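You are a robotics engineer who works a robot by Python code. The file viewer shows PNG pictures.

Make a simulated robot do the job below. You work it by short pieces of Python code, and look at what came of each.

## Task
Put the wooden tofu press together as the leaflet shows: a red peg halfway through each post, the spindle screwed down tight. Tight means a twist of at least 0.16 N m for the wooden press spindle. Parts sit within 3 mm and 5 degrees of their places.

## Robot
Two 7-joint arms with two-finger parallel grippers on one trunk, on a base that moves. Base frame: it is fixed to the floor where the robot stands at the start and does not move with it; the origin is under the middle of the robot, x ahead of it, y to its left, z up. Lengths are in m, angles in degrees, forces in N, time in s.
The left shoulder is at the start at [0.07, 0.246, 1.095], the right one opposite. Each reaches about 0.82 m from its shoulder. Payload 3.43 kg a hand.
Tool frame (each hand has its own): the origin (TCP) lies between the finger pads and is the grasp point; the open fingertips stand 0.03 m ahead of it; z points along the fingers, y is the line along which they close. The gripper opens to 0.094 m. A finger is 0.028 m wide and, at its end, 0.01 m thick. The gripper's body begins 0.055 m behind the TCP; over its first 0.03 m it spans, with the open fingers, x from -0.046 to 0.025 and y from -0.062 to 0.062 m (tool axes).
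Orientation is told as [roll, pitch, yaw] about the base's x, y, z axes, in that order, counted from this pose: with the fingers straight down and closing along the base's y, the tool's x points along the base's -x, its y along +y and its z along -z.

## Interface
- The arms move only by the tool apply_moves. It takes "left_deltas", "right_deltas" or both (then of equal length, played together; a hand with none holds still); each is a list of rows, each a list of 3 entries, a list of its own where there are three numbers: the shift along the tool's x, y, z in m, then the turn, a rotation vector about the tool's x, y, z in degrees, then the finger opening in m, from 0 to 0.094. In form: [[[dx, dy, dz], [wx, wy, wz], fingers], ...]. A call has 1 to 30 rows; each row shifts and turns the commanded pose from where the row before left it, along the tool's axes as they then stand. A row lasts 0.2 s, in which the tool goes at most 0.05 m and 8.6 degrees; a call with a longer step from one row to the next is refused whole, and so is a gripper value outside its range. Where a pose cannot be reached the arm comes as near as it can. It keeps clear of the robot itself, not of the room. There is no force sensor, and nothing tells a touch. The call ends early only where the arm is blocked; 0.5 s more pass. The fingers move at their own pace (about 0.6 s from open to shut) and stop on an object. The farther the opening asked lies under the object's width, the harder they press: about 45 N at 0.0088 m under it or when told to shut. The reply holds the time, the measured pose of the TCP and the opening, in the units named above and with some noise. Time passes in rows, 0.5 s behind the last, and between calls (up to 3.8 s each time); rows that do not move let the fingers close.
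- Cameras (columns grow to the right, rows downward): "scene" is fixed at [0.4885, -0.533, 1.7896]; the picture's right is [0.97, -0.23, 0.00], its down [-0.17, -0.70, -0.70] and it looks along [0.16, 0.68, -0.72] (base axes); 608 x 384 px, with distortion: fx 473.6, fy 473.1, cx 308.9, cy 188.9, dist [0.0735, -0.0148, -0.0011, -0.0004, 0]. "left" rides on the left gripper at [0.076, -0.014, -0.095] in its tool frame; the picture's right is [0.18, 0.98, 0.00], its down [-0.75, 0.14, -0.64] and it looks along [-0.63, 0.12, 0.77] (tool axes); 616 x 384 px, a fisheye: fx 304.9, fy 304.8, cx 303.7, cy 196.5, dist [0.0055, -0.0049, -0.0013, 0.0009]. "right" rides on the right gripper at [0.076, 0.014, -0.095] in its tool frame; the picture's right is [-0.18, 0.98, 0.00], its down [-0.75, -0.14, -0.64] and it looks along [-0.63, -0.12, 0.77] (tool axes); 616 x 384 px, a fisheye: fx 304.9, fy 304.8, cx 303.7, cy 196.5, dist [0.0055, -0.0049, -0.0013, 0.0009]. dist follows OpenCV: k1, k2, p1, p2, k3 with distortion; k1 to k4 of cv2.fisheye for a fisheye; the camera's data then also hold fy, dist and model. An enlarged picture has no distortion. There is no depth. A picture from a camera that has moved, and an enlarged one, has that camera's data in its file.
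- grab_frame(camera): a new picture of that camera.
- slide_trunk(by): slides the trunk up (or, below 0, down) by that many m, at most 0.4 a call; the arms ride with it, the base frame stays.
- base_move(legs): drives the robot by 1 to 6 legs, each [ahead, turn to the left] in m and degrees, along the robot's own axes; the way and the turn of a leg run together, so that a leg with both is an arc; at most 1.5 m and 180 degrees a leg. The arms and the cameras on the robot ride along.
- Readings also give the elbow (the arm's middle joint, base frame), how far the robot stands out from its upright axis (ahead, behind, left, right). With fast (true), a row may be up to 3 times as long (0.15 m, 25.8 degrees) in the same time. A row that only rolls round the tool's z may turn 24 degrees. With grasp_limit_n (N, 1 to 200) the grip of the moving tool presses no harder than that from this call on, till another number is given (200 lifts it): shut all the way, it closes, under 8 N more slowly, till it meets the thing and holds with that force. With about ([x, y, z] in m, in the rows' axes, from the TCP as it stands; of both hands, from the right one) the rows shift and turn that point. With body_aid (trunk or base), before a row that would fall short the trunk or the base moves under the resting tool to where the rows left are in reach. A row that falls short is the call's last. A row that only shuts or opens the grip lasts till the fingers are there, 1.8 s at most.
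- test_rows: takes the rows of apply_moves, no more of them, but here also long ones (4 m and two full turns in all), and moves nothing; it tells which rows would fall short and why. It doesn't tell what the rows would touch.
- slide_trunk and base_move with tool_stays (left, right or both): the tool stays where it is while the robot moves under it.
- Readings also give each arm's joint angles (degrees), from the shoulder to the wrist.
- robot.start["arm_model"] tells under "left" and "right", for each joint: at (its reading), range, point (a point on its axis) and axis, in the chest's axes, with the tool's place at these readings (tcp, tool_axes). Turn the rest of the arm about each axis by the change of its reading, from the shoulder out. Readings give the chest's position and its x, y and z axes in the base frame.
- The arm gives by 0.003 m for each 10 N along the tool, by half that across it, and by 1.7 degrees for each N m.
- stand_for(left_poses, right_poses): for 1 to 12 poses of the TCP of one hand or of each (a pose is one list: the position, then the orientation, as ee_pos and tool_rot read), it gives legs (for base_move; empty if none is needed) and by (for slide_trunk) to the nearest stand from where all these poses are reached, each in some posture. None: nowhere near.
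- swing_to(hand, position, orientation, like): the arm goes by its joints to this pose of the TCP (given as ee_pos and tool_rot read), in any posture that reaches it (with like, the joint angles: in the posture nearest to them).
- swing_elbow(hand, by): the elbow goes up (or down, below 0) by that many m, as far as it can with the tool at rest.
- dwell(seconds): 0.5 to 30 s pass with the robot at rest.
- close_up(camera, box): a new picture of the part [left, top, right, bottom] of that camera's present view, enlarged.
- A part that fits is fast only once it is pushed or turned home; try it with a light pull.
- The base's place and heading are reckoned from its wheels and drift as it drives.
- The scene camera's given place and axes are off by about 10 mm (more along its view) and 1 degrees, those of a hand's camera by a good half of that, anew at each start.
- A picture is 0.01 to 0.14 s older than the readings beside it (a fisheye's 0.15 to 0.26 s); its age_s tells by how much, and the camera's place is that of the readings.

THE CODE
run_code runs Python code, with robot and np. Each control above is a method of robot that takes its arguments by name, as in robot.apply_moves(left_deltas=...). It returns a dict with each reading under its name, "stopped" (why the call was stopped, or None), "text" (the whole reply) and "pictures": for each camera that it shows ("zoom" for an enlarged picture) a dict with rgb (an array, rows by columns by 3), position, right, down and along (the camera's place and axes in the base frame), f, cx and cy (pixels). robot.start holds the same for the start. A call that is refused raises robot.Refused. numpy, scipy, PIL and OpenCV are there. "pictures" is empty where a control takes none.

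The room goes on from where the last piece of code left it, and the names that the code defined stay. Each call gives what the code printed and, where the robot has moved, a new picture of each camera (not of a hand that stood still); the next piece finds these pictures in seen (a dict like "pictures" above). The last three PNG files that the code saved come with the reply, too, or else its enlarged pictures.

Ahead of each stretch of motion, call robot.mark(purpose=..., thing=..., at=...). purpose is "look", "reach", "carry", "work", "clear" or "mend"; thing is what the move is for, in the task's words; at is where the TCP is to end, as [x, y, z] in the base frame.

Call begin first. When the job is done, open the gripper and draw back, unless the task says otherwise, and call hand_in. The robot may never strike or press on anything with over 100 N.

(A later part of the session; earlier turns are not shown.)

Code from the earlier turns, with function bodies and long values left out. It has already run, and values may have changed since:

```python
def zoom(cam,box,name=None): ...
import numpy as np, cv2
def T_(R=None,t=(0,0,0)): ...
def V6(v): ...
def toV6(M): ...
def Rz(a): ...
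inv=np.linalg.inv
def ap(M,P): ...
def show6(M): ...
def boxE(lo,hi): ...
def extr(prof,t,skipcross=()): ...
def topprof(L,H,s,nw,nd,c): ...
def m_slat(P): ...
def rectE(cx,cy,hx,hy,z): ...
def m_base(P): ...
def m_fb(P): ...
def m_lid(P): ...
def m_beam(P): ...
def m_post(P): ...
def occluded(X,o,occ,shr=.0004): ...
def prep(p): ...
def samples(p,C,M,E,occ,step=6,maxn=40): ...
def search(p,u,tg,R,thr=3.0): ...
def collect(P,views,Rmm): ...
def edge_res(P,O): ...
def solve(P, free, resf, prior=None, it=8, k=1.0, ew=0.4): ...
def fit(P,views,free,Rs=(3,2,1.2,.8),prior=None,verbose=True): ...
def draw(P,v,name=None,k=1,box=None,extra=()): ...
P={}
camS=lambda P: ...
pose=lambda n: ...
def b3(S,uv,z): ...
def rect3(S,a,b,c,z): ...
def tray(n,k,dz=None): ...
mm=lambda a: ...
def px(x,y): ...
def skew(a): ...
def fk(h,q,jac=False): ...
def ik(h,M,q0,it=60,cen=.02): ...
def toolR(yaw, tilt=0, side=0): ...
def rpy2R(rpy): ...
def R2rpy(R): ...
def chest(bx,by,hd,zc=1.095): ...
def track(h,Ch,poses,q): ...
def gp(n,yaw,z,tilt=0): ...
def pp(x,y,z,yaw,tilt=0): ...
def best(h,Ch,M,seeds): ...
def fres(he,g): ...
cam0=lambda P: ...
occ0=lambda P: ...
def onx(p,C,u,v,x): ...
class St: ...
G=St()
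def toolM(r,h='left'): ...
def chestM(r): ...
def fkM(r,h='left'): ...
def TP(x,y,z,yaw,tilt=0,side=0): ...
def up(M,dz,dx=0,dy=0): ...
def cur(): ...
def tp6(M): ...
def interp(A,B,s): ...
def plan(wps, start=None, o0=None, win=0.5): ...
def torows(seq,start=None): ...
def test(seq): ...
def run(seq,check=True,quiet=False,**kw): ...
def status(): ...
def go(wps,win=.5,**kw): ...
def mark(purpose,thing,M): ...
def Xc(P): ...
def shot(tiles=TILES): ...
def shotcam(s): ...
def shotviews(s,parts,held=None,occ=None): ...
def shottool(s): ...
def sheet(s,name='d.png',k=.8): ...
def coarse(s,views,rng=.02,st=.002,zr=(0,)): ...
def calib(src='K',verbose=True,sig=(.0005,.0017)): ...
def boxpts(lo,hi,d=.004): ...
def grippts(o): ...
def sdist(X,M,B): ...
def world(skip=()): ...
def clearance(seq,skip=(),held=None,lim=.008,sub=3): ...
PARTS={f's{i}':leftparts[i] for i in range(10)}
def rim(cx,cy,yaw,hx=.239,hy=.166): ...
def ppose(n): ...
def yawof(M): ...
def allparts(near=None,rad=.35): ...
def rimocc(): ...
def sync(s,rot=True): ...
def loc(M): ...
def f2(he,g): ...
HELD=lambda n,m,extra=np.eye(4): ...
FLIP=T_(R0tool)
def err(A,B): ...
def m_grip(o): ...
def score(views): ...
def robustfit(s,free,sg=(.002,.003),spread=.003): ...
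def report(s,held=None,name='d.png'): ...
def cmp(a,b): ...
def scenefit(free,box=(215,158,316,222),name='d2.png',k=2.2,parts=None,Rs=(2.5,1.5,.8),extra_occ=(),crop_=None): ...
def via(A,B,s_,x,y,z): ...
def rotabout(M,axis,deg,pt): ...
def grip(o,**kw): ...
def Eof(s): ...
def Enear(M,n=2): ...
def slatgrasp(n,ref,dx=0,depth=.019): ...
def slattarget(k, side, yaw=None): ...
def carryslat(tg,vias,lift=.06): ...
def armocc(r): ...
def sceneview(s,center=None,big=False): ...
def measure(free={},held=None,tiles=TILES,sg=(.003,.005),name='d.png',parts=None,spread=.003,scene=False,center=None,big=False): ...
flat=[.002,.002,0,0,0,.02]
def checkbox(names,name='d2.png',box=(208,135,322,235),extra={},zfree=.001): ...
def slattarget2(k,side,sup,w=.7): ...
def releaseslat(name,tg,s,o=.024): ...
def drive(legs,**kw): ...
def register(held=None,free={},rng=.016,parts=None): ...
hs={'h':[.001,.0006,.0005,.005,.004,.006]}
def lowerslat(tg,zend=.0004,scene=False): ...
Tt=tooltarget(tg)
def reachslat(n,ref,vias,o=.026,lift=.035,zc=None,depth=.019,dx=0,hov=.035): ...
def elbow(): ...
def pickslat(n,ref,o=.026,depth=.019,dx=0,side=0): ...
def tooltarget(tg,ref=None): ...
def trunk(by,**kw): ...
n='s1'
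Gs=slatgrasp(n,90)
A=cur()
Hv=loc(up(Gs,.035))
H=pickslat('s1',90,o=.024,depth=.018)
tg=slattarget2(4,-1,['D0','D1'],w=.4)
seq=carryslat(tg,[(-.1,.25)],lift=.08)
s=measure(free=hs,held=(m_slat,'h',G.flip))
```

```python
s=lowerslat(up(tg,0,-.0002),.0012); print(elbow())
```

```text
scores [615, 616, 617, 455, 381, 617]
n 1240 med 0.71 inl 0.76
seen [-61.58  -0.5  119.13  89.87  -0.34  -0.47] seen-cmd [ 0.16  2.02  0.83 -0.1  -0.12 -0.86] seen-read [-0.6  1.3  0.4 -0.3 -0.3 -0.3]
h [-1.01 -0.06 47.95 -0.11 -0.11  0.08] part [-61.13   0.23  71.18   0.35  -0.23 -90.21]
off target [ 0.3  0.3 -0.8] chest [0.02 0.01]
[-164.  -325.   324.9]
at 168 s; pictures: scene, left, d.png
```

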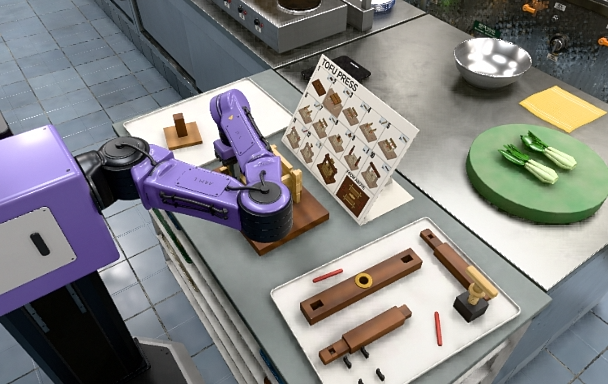

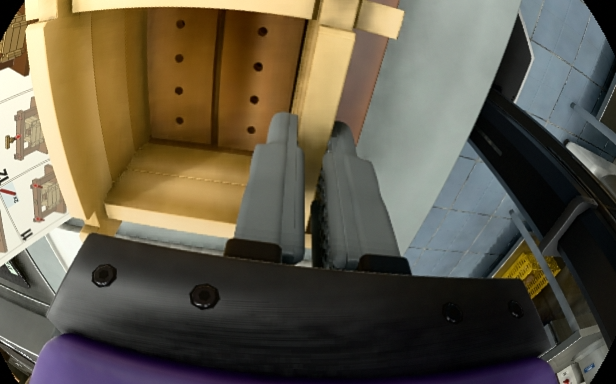

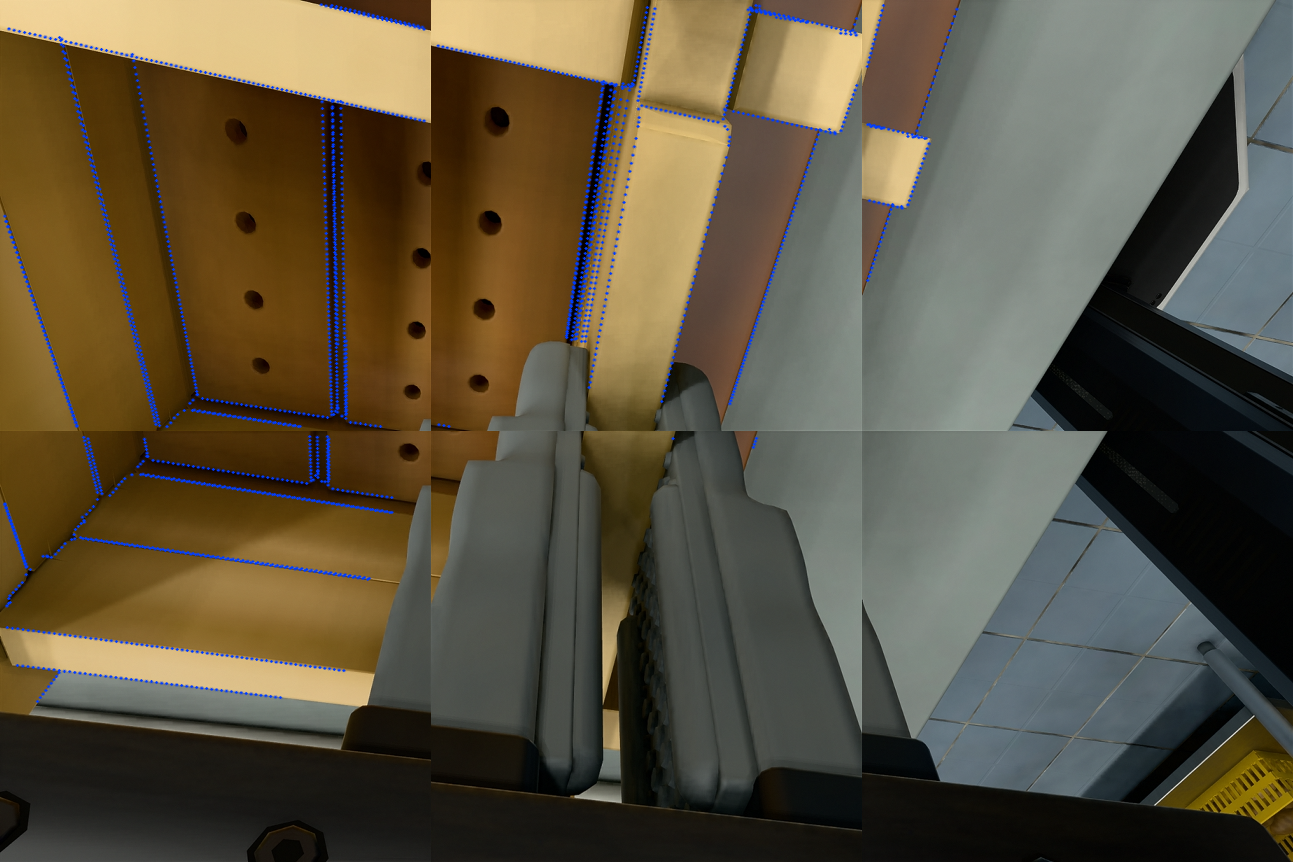

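```python
releaseslat('E1',tg,s)
M=ppose('L'); GL=TP(M[0,3],M[1,3],.060,yawof(M)+90); A=cur(); G.E=Enear(GL); Hv=loc(up(GL,.04))
seq=plan([(up(A,.04),.024,.09),(via(A,Hv,.4,-.055,.16,.16),.046,.22),(up(Hv,.02),.046,.22),(Hv,.046,.08)]); clearance(seq,lim=.02); mark('reach','lid',GL)
run(seq); print(elbow()); s=measure(free={'lid':[.0005,.0005,.0005,.001]})
print(mm(P['lid']))
checkbox(['C0','C1','D0','D1','E0','E1'],zfree=.0007);
```

```text
grip 0.0241 None t 168.5
rows 15 clear {('grip', 'C1'): (18.2, 0), ('grip', 'E1'): (5.2, 1), ('grip', 'L'): (14.6, 14)}
t 172.1 cmd [-66.16 379.79 100.8   75.05   0.21   0.33] open 0.046 
  read-cmd [-1.57 -0.9  -0.88 -0.22 -0.38  0.19] fk-cmd [-1.14  0.65 -0.43 -0.2  -0.46  0.24] 
  q [93.8, 108.2, -89.6, 78.3, 123.0, -103.6, 10.6] chest [0.0545, 0.1674, 1.1732]
[-55.6  46.9 314.1]
scores [271, 207, 265, 270, 280, 218]
n 387 med 0.33 inl 0.91
seen [-65.7  381.04 100.4   75.23   0.19  -0.07] seen-cmd [ 0.46  1.25 -0.4   0.18 -0.02 -0.4 ] seen-read [ 2.   2.2  0.5 -0.   0.1  0. ]
[105.2  12.4  29.6  82.2]
n 2091 med 0.38 inl 0.89
C0 [ 62.14   0.77  35.48   0.34   0.01 -89.73] [0.4 0.6 0.7 3.9 3.6 2.3]
C1 [-60.44   0.2   35.92  -0.12   0.09 -89.79] [0.3 0.6 0.7 3.9 3.5 1.8]
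D0 [  0.43 -60.91  54.28   1.27  -0.28  -0.17] [0.3 0.5 0.6 3.1 2.6 2.1]
D1 [-0.05 60.35 54.42 -0.08 -0.02  0.26] [0.3 0.6 0.6 3.6 3.  3. ]
E0 [ 61.63   0.32  71.6    0.55   0.04 -89.88] [0.4 0.6 0.6 2.7 2.6 1.1]
E1 [-60.33  -1.01  71.9   -0.07  -0.06 -89.92] [0.3 0.6 0.6 2.6 2.5 0.9]
at 172 s; pictures: scene, left, d.png, d2.png
```

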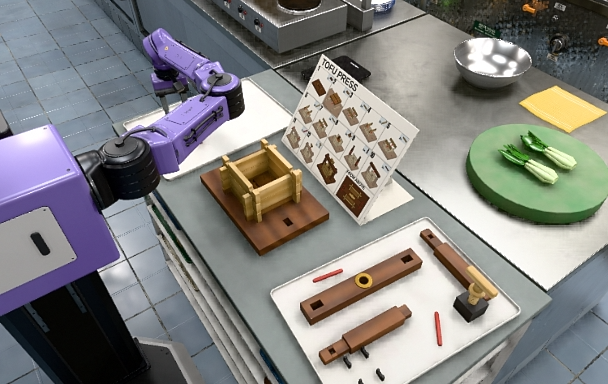

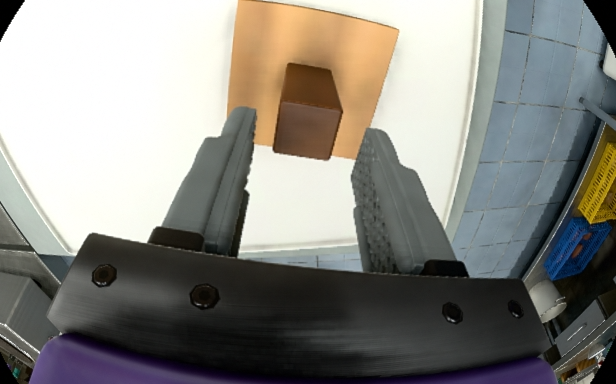

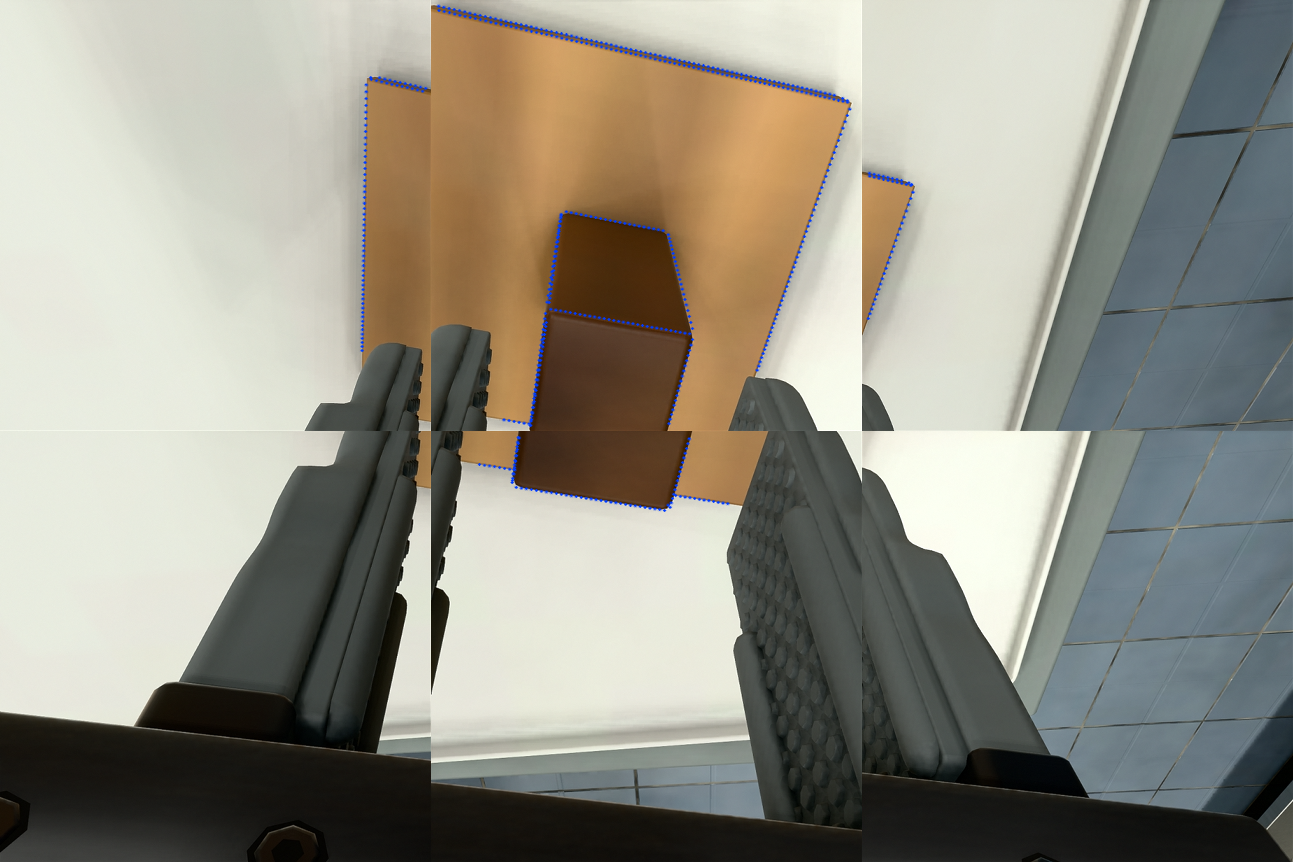

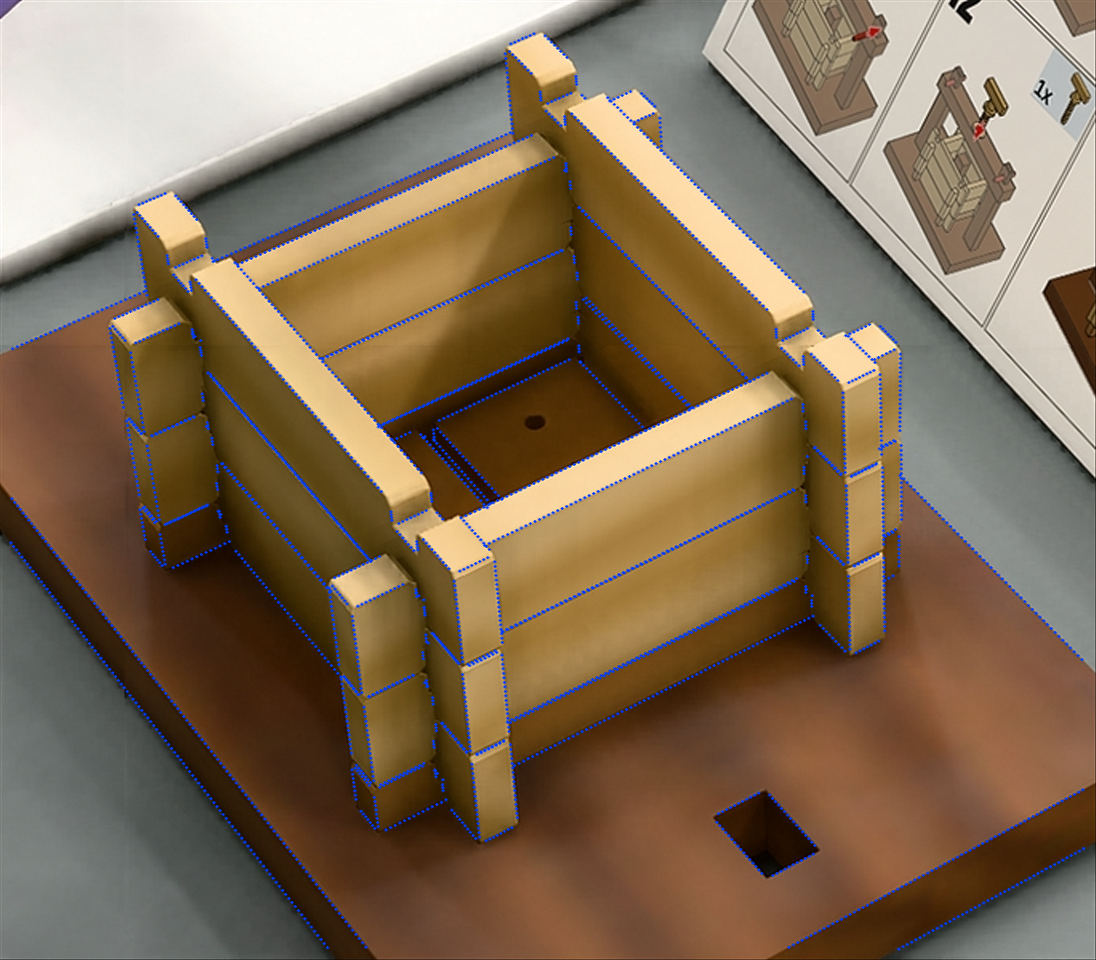

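```python
go([(loc(up(GL,.03)),.046,.05),(loc(GL),.046,.06)],quiet=True); grip(0); assert .025<G.hw<.033
H=inv(cur()@G.E)@ppose('L'); G.flip=FLIP@T_(Rz(-90)); P['h']=toV6(H@inv(G.flip)); print(show6(V6(P['h'])))
P['h'][1]=0; P['h'][3:]=0
del PARTS['L']
hl={'h':[.002,.0006,.0015,.005,.01,.005]}
tg=T_(None,(.0006,0,.012)); Tt=tg@inv(V6(P['h'])@G.flip); print(tp6(Tt))
A=cur(); G.E=Enear(up(Tt,.1)); Hv=loc(up(Tt,.103))
seq=plan([(up(A,.06),0,.12),(via(A,Hv,.5,-.035,.2,Hv[2,3]+.012),0,.22),(up(Hv,.018),0,.2),(Hv,0,.07)]); clearance(seq,held=(m_lid(P)[1],V6(P['h'])@G.flip),lim=.02); mark('carry','lid',Tt)
run(seq); print(elbow())
s=measure(free=hl,held=(m_lid,'h',G.flip))
```

```text
grip 0.0337 None t 174.5
Traceback (most recent call last):
  File "code90", line 2, in <module>
    go([(loc(up(GL,.03)),.046,.05),(loc(GL),.046,.06)],quiet=True); grip(0); assert .025<G.hw<.033
                                                                                    ^^^^^^^^^^^^^^
AssertionError
at 175 s; pictures: scene, left
```

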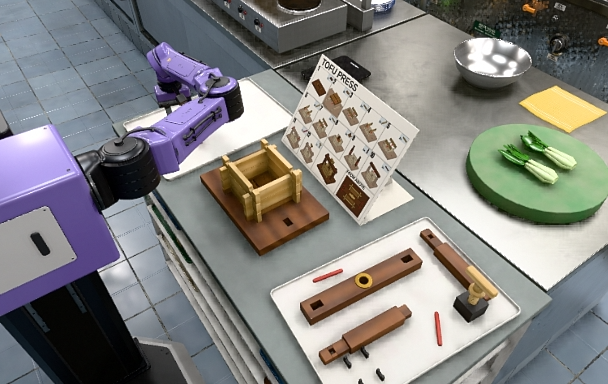

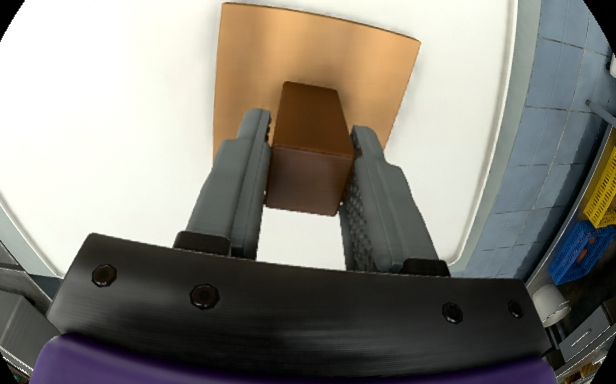

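```python
s=measure(free={'L':[.002,.002,.002,.02,.02,.02]},spread=0,name=None)
print(show6(inv(shottool(s))@ppose('L')))
Z=zoom('left',[250,105,380,235],'c.png')
```

```text
scores [252, 251]
n 365 med 0.37 inl 0.92
seen [-65.22 380.77  59.64  74.92   0.08   0.35] seen-cmd [ 0.72  1.06 -0.77  0.01  0.06 -0.05] seen-read [ 1.2  1.   0.6 -0.1 -0.   0.4]
L [-65.75 380.52 -23.9   -0.67   0.59 -15.17]
[  0.49  -0.06  83.54 179.25  -0.23 -89.92]
at 175 s; pictures: c.png
```

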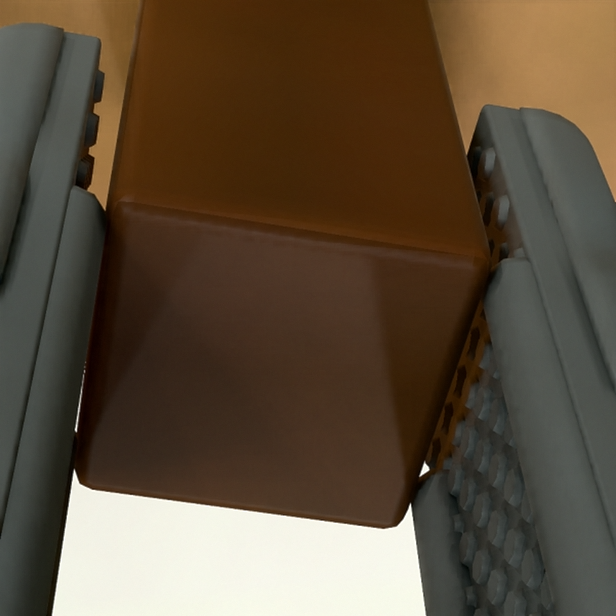

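```python
mark('mend','lid',up(GL,.007))
A=cur()
run([(A,.04),(up(A,.0035),.04),(up(A,.007),.04)],quiet=True); grip(0); assert .025<G.hw<.031
P['L'][2:5]=(-.0243,0,0)
H=inv(cur()@G.E)@ppose('L'); G.flip=FLIP@T_(Rz(-90)); P['h']=toV6(H@inv(G.flip)); print(show6(V6(P['h'])))
if abs(P['h'][5])>1: G.flip=FLIP@T_(Rz(90)); P['h']=toV6(H@inv(G.flip)); print(show6(V6(P['h'])))
P['h'][1]=0; P['h'][3:]=0
del PARTS['L']
hl={'h':[.002,.0006,.0015,.005,.01,.005]}
tg=T_(None,(.0006,0,.012)); Tt=tg@inv(V6(P['h'])@G.flip); print(tp6(Tt))
A=cur(); G.E=Enear(up(Tt,.1)); Hv=loc(up(Tt,.103))
seq=plan([(up(A,.06),0,.12),(via(A,Hv,.5,-.035,.2,Hv[2,3]+.012),0,.22),(up(Hv,.018),0,.2),(Hv,0,.07)]); c=clearance(seq,held=(m_lid(P)[1],V6(P['h'])@G.flip),lim=.02); mark('carry','lid',Tt)
assert abs(tp6(Tt)[3]-90)<2
run(seq); print(elbow())
s=measure(free=hl,held=(m_lid,'h',G.flip))
```

```text
grip 0.0292 None t 176.6
[ 0.5  -0.11 90.94  0.35  0.08  0.08]
[  0.6    0.5  102.94  90.    -0.     0.  ]
rows 16 clear {('held', 'table'): (2.8, 0), ('held', 'E1'): (5.5, 15), ('held', 'E0'): (5.4, 15)}
t 180.2 cmd [  0.49  -0.63 203.51  89.86  -0.21   0.37] open 0.0292 
  read-cmd [ 0.13  0.54  0.72  0.01 -0.27  0.09] fk-cmd [ 0.68  0.46  0.37 -0.   -0.2   0.04] 
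  q [87.2, 34.1, -102.8, 125.9, 130.1, -129.7, 65.6] chest [0.0549, 0.1673, 1.1701]
[-132.1 -299.4  314.7]
scores [547, 547, 422, 492, 495, 496]
n 976 med 0.57 inl 0.84
seen [  1.68   1.13 206.28  89.88  -0.15   0.34] seen-cmd [ 1.19  1.76  2.77  0.02  0.06 -0.03] seen-read [ 1.1  1.2  2.1 -0.1  0.1  0.2]
h [ 0.61 -0.13 90.44 -0.18  0.68  0.06] part [  1.26   0.28 115.84  -0.84   0.52  -0.18]
at 180 s; pictures: scene, left, d.png
```

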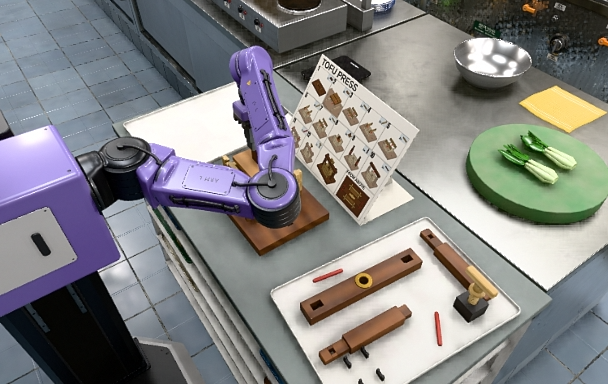

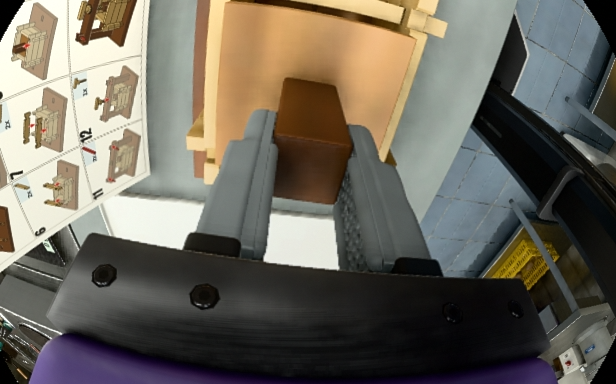

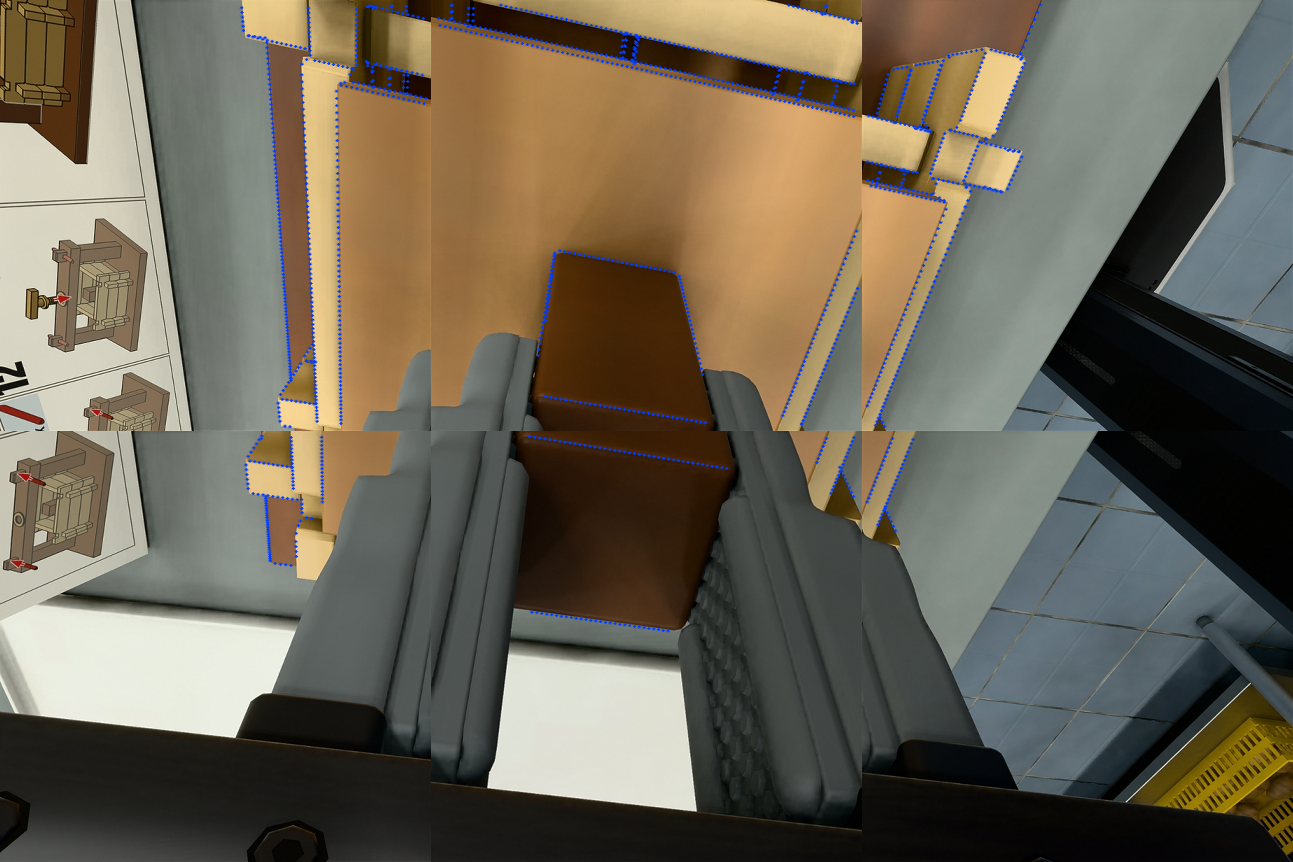

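```python
def lidtarget(s):
    Hh=V6(P['h'])@G.flip; M=tg@inv(Hh); M2=interp(shottool(s),M,.5); M2[:3,3]=tg[:3,3]-M2[:3,:3]@Hh[:3,3]; return M2
Tt=lidtarget(s)
go([(loc(up(Tt,.1)),0,.02),(loc(up(Tt,.05)),0,.05)])
s=measure(free=hl,held=(m_lid,'h',G.flip),name=None,spread=.002)
d=s['part'][:3,3]-tg[:3,3]; print(mm(d))
if np.abs(d[:2]).max()<.002 and d[2]<.054:
    Tt=lidtarget(s)
    go([(loc(up(Tt,.04)),0,.04),(loc(up(Tt,.002)),0,.04)])
    s=measure(free=hl,held=(m_lid,'h',G.flip),spread=.002); print(show6(chestM(G.r)))
```

```text
t 182.3 cmd [ -0.57  -1.56 149.65  89.95   0.21   0.11] open 0.0292 
  read-cmd [ 0.77  1.19 -0.23 -0.01 -0.41 -0.  ] fk-cmd [ 0.56  1.27 -0.59 -0.01 -0.3  -0.02] 
  q [81.9, 31.8, -91.5, 128.3, 134.1, -122.1, 61.6] chest [0.0558, 0.1672, 1.1709]
scores [677, 638, 555, 646, 678, 685]
n 1272 med 0.55 inl 0.83
seen [  0.61   0.49 151.05  89.99   0.22   0.29] seen-cmd [1.18 2.05 1.4  0.04 0.01 0.18] seen-read [0.4 0.9 1.6 0.  0.  0.6]
h [ 0.62 -0.13 90.5  -0.25  0.72  0.06] part [ 0.29  0.21 60.55 -0.5   0.53 -0.07]
[-0.3  0.2 48.6]
t 184.3 cmd [ -0.67  -2.16 103.08  89.99   0.46  -0.16] open 0.0292 
  read-cmd [-0.42  1.2   0.44  0.04 -0.24  0.06] fk-cmd [ 0.47  0.16  0.45 -0.04 -0.24  0.03] 
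  q [78.5, 30.0, -82.4, 128.4, 137.6, -115.6, 59.2] chest [0.0556, 0.167, 1.1714]
scores [864, 870, 868, 863, 650, 865]
n 1551 med 0.61 inl 0.89
seen [ -0.11  -1.43 105.62  89.73   0.67  -0.62] seen-cmd [ 0.56  0.73  2.54 -0.26  0.21 -0.46] seen-read [ 1.  -0.5  2.1 -0.3  0.2 -0.2]
h [ 0.32 -0.17 90.71 -0.33  0.29  0.05] part [ 1.05 -0.69 14.92  0.38 -0.29 -0.33]
[  55.6   167.   1171.4    -0.      0.01  -69.15]
at 184 s; pictures: scene, left, d.png
```

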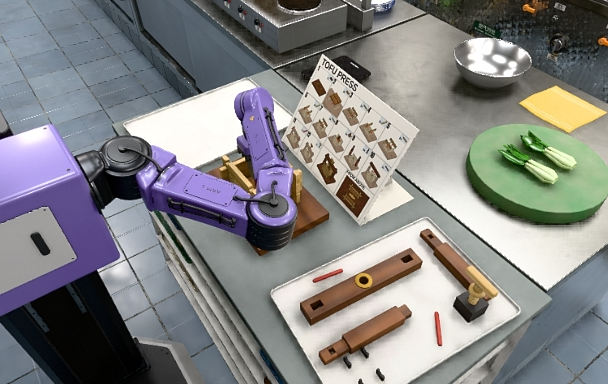

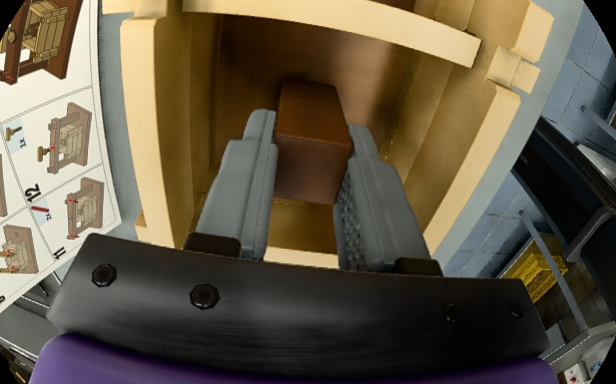

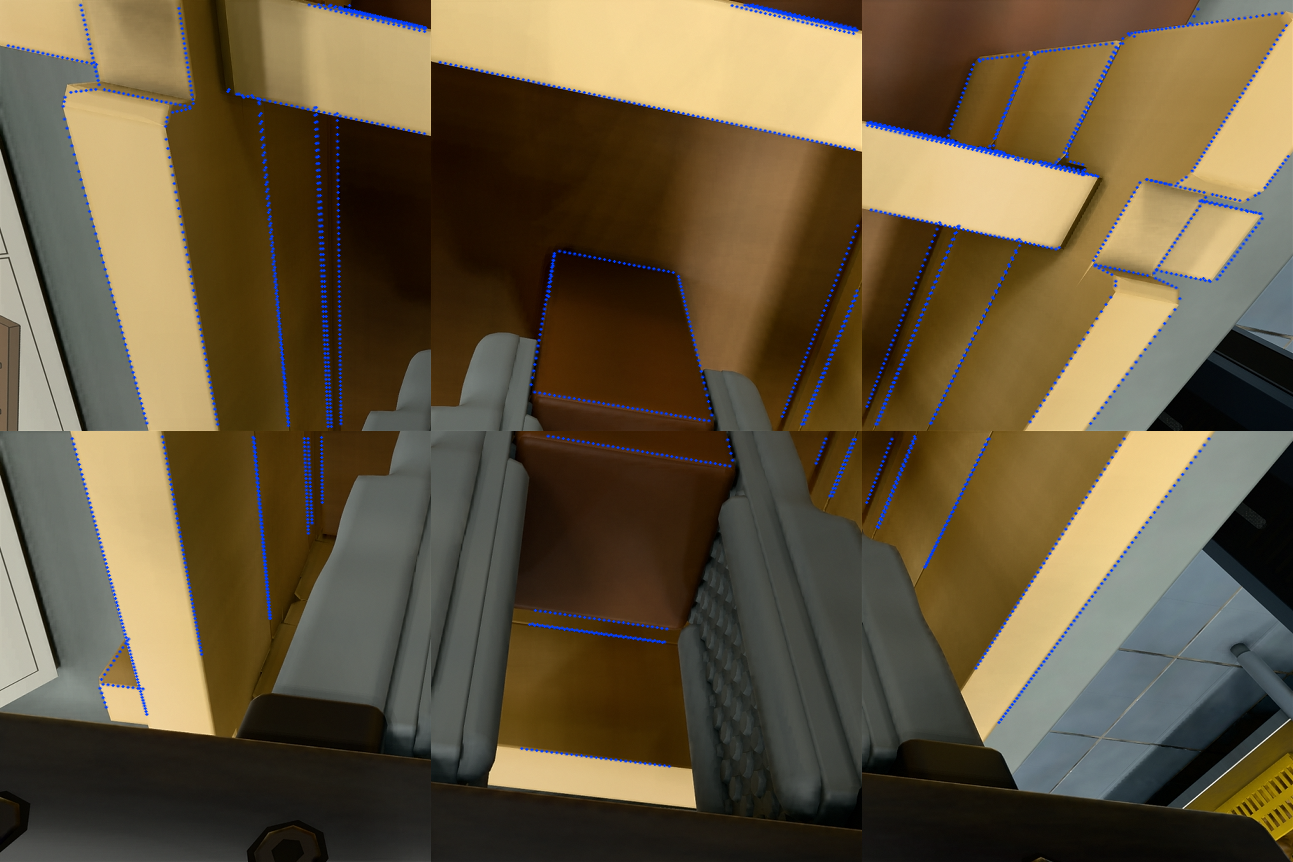

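```python
A=cur(); run([(up(A,-.001,-.0003,.0003),0),(up(A,-.002,-.0006,.0006),0)],quiet=True)
mark('clear','lid',up(cur(),.08)); grip(.04)
P['LL']=np.array([.0005,0,.012,0,0,0]); PARTS['LL']=(m_lid,pose('LL'))
s=measure(free={'LL':[.002,.002,.003,.005,.005,.01]},spread=0,name='d.png')
def postgrasp(n,zl=.103,tilt=45,depth=.018):
    M=ppose(n); t=np.radians(tilt); d=M[:3,2]; yaw=np.degrees(np.arctan2(d[1],d[0]))
    h=P['post'][0]/2-depth+.03*np.cos(t)+.014*np.sin(t)
    return TP(*ap(M,[h,0,zl]),yaw,-tilt)
GA,GB=postgrasp('pA'),postgrasp('pB'); Hp=inv(GB)@ppose('pB')
def postplace(side,far=False): return T_(Rz(0 if far else 180),(0,side*.128,0))@inv(Hp)
for M in (GA,GB,postplace(1),postplace(-1),postplace(-1,True)): print(tp6(M))
Ch=G.ST@chestM(G.r); print(show6(Ch),mm(ap(Ch,[.07,.246,0])))
p2={'pB':GB,'pBup':up(GB,.08),'L':postplace(1),'Lup':up(postplace(1),.05),'pA':GA,'pAup':up(GA,.08),'R':postplace(-1),'Rup':up(postplace(-1),.05),'Rf':postplace(-1,True),'Rfup':up(postplace(-1,True),.05),
 'bm':TP(.043,-.385,.01,-5),'bm+':TP(0,0,.25,90),'bm-':TP(0,0,.25,-90),'pg0':TP(-.03,-.31,.006,-11),'pg1':TP(.095,-.58,.006,49),'pgL':TP(-.07,.128,.205,0),'pgR':TP(-.07,-.128,.205,0),'sp+':TP(.206,-.568,.1,84),'sc':TP(0,0,.31,0)}
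print(list(p2))
sdL=[[100,60,-90,100,110,-100,-60],[100,60,-90,100,110,-100,60],[120,20,-60,110,70,-60,100],[120,20,-60,110,70,-60,-100]]
for sy in (-.3,-.35,-.4):
    for zc in (1.13,1.174,1.23):
        C2=chest(-.551,sy+.07,-90,zc); print(sy,zc,[round(best('left',C2,M,sdL)[0]) for M in p2.values()])
```

```text
grip 0.0402 None t 185.7
scores [784, 822]
n 1377 med 0.51 inl 0.88
seen [ -1.57  -0.33 100.95  89.78   0.42  -0.6 ] seen-cmd [-0.3   1.23 -0.13 -0.21 -0.04 -0.44] seen-read [ 0.   1.6 -0.8 -0.2  0.  -0.1]
LL [ 0.19 -0.38 12.71 -0.28 -0.15 -0.34]
[ -44.14 -484.05   17.93  174.73  -45.      0.  ]
[ 267.04 -452.6    17.93   84.52  -45.     -0.  ]
[-28.03 128.   103.    -0.    45.    -0.  ]
[ -28.03 -128.    103.     -0.     45.     -0.  ]
[  28.03 -128.    103.    180.     45.      0.  ]
[-566.41   -8.98  321.02   -0.01    0.    -89.4 ] [-319.7  -76.4  321. ]
['pB', 'pBup', 'L', 'Lup', 'pA', 'pAup', 'R', 'Rup', 'Rf', 'Rfup', 'bm', 'bm+', 'bm-', 'pg0', 'pg1', 'pgL', 'pgR', 'sp+', 'sc']
-0.3 1.13 [43, 39, 19, 19, -8, -37, -39, -47, 6, 4, 24, 14, 13, 7, 46, 33, 12, 55, -61]
-0.3 1.174 [36, 45, 35, 19, 4, -41, -20, -40, 6, 6, 27, 29, 28, 10, 49, 32, 10, 55, -2]
-0.3 1.23 [-1, 41, 35, 36, 12, 1, 2, -17, 6, 6, 32, 36, 31, 16, 53, 38, 8, 52, 27]
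-0.35 1.13 [43, 34, 16, 15, -74, -71, 3, 2, 9, 8, 22, 39, 33, 8, 46, 30, 19, 55, 30]
-0.35 1.174 [35, 41, 28, 16, -13, -75, 5, 3, 9, 9, 25, 22, 22, 11, 51, 32, 16, 57, 37]
-0.35 1.23 [-2, 40, 26, 28, 7, -46, 10, 5, 8, 9, 30, 33, 32, 17, 55, 33, 15, 60, 21]
-0.4 1.13 [40, 29, 10, 10, -99, -99, 12, 2, 11, 10, 22, 32, 29, 10, 43, 17, 27, 56, 28]
-0.4 1.174 [32, 36, 10, 10, -55, -99, 14, 12, 11, 11, 25, 27, 25, 13, 46, 20, 24, 58, 36]
-0.4 1.23 [-4, 37, 8, 10, 4, -95, 18, 14, 8, 10, 30, 29, 30, 19, 52, 21, 23, 61, 28]
at 186 s; pictures: scene, left, d.png
```

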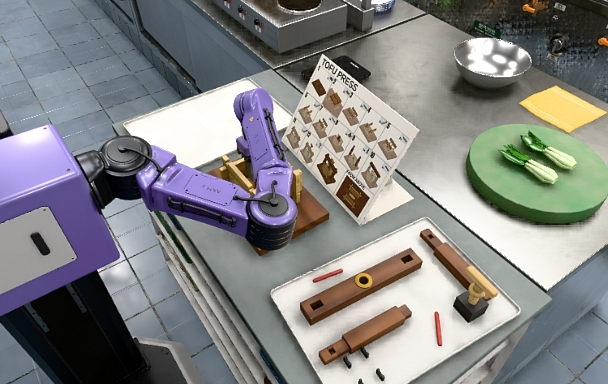

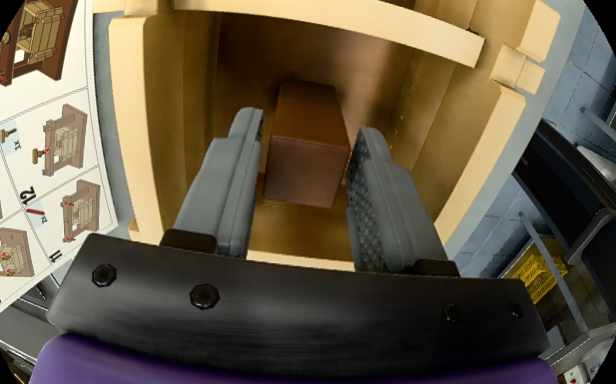

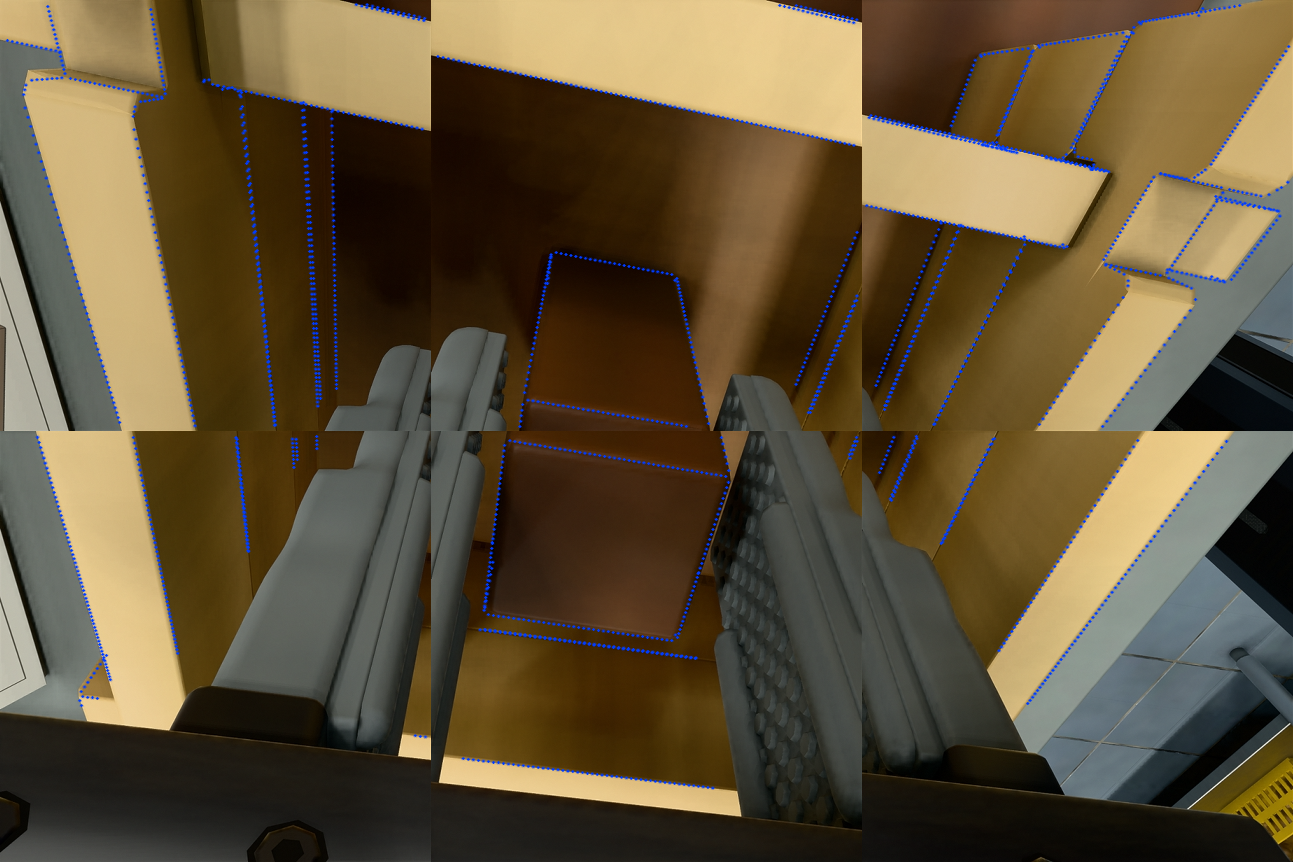

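```python
GA=postgrasp('pA'); HA=inv(GA)@ppose('pA'); PL=postplace(1)
A=cur()
def longtest(poses):
    rows=torows([(M,.05) for M in poses]); return robot.test_rows(left_deltas=rows)['text']
def showtrack(poses,q=None,Ch=None):
    Ch=G.ST@chestM(G.r) if Ch is None else Ch; q=np.array(G.r['left_joint angles']) if q is None else q
    for (n,q,e,mg) in track('left',Ch,[(str(i),M) for i,M in enumerate(poses)],q): print(n,q,e,mg,'elbow',mm(ap(Ch,fk('left',q,True)[2][3])))
a=[up(A,.07),via(A,GA,.5,0,-.25,.17),up(GA,.07),GA]
print(longtest(a)); showtrack(a)
for sg in (1,-1):
    b=[up(GA,.09)]
    for k in range(1,7):
        M=GA@T_(Rz(sg*30*k)); M[:3,:3]=Rz(5.27*k/6)@M[:3,:3]; M[:3,3]=[-.04+.05*np.sin(np.pi*k/6),-.484+.612*k/6,.15+.11*min(1,k/2)]; b.append(M)
    b+=[up(PL,.03),PL]
    print(sg,longtest(a+b)); showtrack(a+b)
```

```text
every row is in reach
0 [  91.   31.  -98.  128.  124. -116.   59.] 0.0 15 elbow [-142.8 -307.3  329.3]
1 [111. -16. -84. 137. 118. -74. 115.] 0.1 6 elbow [-368.1 -345.4  420.9]
2 [131.   0. -22. 104. 105.  33. 122.] 0.2 0 elbow [-305.9 -312.7  490.3]
3 [119.   1. -22.  99. 100.  30. 135.] 0.1 24 elbow [-300.6 -342.5  437.3]
1 left hand would fall short: row 8, 9, 10, 11, 12, 13 (row 8: joint 1, 4 at its end (1 is at the shoulder); short by 0.056 m and 16.0 degrees; another posture of the arm reaches the last pose; with body_aid the robot looks for a place from which the rows are in reach)
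0 [  91.   31.  -98.  128.  124. -116.   59.] 0.0 15 elbow [-142.8 -307.3  329.3]
1 [111. -16. -84. 137. 118. -74. 115.] 0.1 6 elbow [-368.1 -345.4  420.9]
2 [131.   0. -22. 104. 105.  33. 122.] 0.2 0 elbow [-305.9 -312.7  490.3]
3 [119.   1. -22.  99. 100.  30. 135.] 0.1 24 elbow [-300.6 -342.5  437.3]
4 [136.   4. -20. 105. 101.  38. 120.] 0.0 25 elbow [-286.9 -296.2  509. ]
5 [160.   1. -31. 125. 100.  34.  81.] 0.1 10 elbow [-297.9 -198.9  584.2]
6 [170. -13. -49. 138. 124.  19.  25.] 0.2 0 elbow [-362.1 -145.8  600.5]
7 [170. -18. -66. 144. 127.   7. -18.] 40.8 0 elbow [-382.5 -138.1  598.4]
8 [170. -23. -84. 144. 132.   4. -74.] 116.9 0 elbow [-404.9 -128.5  594.4]
9 [ 170.  -23. -105.  144.  144.   10. -146.] 138.9 0 elbow [-405.8 -117.8  595.9]
10 [ 170.  -23. -123.  144.  125.   18. -172.] 143.1 0 elbow [-409.4 -109.2  596. ]
11 [ 156.   52. -129.  142.  150.  -93. -107.] 217.5 0 elbow [ -76.7 -121.7  474.9]
12 [ 155.   58. -124.  140.  158.  -96. -107.] 0.2 4 elbow [ -60.5 -114.5  448.2]
-1 left hand would fall short: row 8, 9, 10, 11, 12, 13 (row 8: joint 1, 4 at its end (1 is at the shoulder); short by 0.057 m and 17.0 degrees; another posture of the arm reaches the last pose; with body_aid the robot looks for a place from which the rows are in reach)
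0 [  91.   31.  -98.  128.  124. -116.   59.] 0.0 15 elbow [-142.8 -307.3  329.3]
1 [111. -16. -84. 137. 118. -74. 115.] 0.1 6 elbow [-368.1 -345.4  420.9]
2 [131.   0. -22. 104. 105.  33. 122.] 0.2 0 elbow [-305.9 -312.7  490.3]
3 [119.   1. -22.  99. 100.  30. 135.] 0.1 24 elbow [-300.6 -342.5  437.3]
4 [136.   4. -20. 105. 101.  38. 120.] 0.0 25 elbow [-286.9 -296.2  509. ]
5 [158.  -2. -33. 125. 106.  30. 139.] 0.1 12 elbow [-312.1 -207.9  580.6]
6 [169. -15. -49. 138. 129.  17. 141.] 0.1 1 elbow [-372.  -150.4  597.6]
7 [170. -19. -67. 144. 144.   5. 147.] 43.0 0 elbow [-387.3 -137.5  597.5]
8 [170. -23. -85. 144. 149.   4. 149.] 115.2 0 elbow [-404.9 -128.   594.5]
9 [ 170.  -23. -106.  144.  158.    9.  141.] 132.6 0 elbow [-405.9 -117.3  596. ]
10 [ 170.  -23. -129.  143.  164.   20.  133.] 131.0 0 elbow [-411.1 -106.6  595.7]
11 [ 170.  -12. -129.  144.  142.  -16.  172.] 256.0 0 elbow [-356.8 -108.2  608. ]
12 [ 170.   -1. -132.  144.  143.  -25.  172.] 250.5 0 elbow [-302.2 -106.8  610. ]
at 186 s; pictures: scene
```

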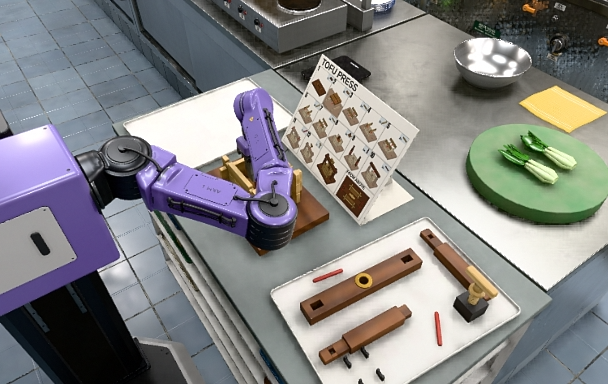

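```python
b1=[up(GA,.08),TP(0,-.38,.17,140,-26),TP(.04,-.2,.22,100,-6),TP(.06,-.02,.265,55,17),TP(.03,.128,.255,15,37),up(PL,.09),up(PL,.03),PL]
print(longtest(a+b1)); showtrack(a+b1)
PLf=postplace(1,True)
b2=[up(GA,.08),TP(0,-.38,.17,175,-30),TP(.04,-.2,.22,176,-8),TP(.06,-.02,.265,178,20),up(PLf,.15),up(PLf,.03),PLf]
print(longtest(a+b2)); showtrack(a+b2)
```

```text
left hand would fall short: row 7, 8, 9, 10, 11, 12 (row 7: joint 1, 5 at its end (1 is at the shoulder); short by 0.174 m and 40.0 degrees; another posture of the arm reaches the last pose; with body_aid the robot looks for a place from which the rows are in reach)
0 [  91.   31.  -98.  128.  124. -116.   59.] 0.0 15 elbow [-142.8 -307.3  329.3]
1 [111. -16. -84. 137. 118. -74. 115.] 0.1 6 elbow [-368.1 -345.4  420.9]
2 [131.   0. -22. 104. 105.  33. 122.] 0.2 0 elbow [-305.9 -312.7  490.3]
3 [119.   1. -22.  99. 100.  30. 135.] 0.1 24 elbow [-300.6 -342.5  437.3]
4 [134.   4. -20. 105. 101.  37. 122.] 0.1 25 elbow [-286.8 -302.6  501.2]
5 [170.  20. -41. 122. 134.  19.  35.] 12.2 0 elbow [-201.5 -143.2  578.5]
6 [170.  13. -72. 116. 164.  57. -80.] 73.4 0 elbow [-226.3 -132.2  591. ]
7 [ 170.    5.  -93.  119.  156.   54. -137.] 38.4 0 elbow [-264.2 -123.8  602.8]
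8 [ 170.  -12. -115.  135.  137.   17. -168.] 127.9 0 elbow [-353.  -114.4  607.7]
9 [ 163.   33. -140.  143.  128.  -77. -108.] 175.2 0 elbow [-145.4 -120.6  550. ]
10 [ 156.   52. -129.  142.  151.  -93. -106.] 0.2 1 elbow [ -76.7 -121.7  474.9]
11 [ 155.   59. -124.  140.  159.  -96. -107.] 0.2 4 elbow [ -58.3 -112.5  444.1]
left hand would fall short: row 7, 8, 9, 10, 11 (row 7: joint 1, 5 at its end (1 is at the shoulder); short by 0.073 m and 9.0 degrees; another posture of the arm reaches the last pose; with body_aid the robot looks for a place from which the rows are in reach)
0 [  91.   31.  -98.  128.  124. -116.   59.] 0.0 15 elbow [-142.8 -307.3  329.3]
1 [111. -16. -84. 137. 118. -74. 115.] 0.1 6 elbow [-368.1 -345.4  420.9]
2 [131.   0. -22. 104. 105.  33. 122.] 0.2 0 elbow [-305.9 -312.7  490.3]
3 [119.   1. -22.  99. 100.  30. 135.] 0.1 24 elbow [-300.6 -342.5  437.3]
4 [134.   4. -20. 105. 101.  37. 122.] 0.1 25 elbow [-286.8 -302.6  501.2]
5 [164.  16. -33. 119. 112.  35.  88.] 0.1 6 elbow [-223.1 -174.7  577.4]
6 [170.  10. -69. 120. 162.  49.   6.] 33.5 0 elbow [-241.3 -134.6  595.3]
7 [ 168.   25. -101.   96.  161.   99.  -50.] 30.4 0 elbow [-170.3 -121.1  566.8]
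8 [ 162.   55. -127.   77.  148.  131.  -95.] 0.1 3 elbow [ -68.5 -101.9  466. ]
9 [ 156.   67. -117.   77.  164.  114.  -82.] 8.6 0 elbow [-42.5 -97.1 407.6]
10 [ 157.   70. -116.   76.  164.  110.  -78.] 18.9 0 elbow [-38.2 -90.2 394.2]
at 186 s; pictures: scene
```

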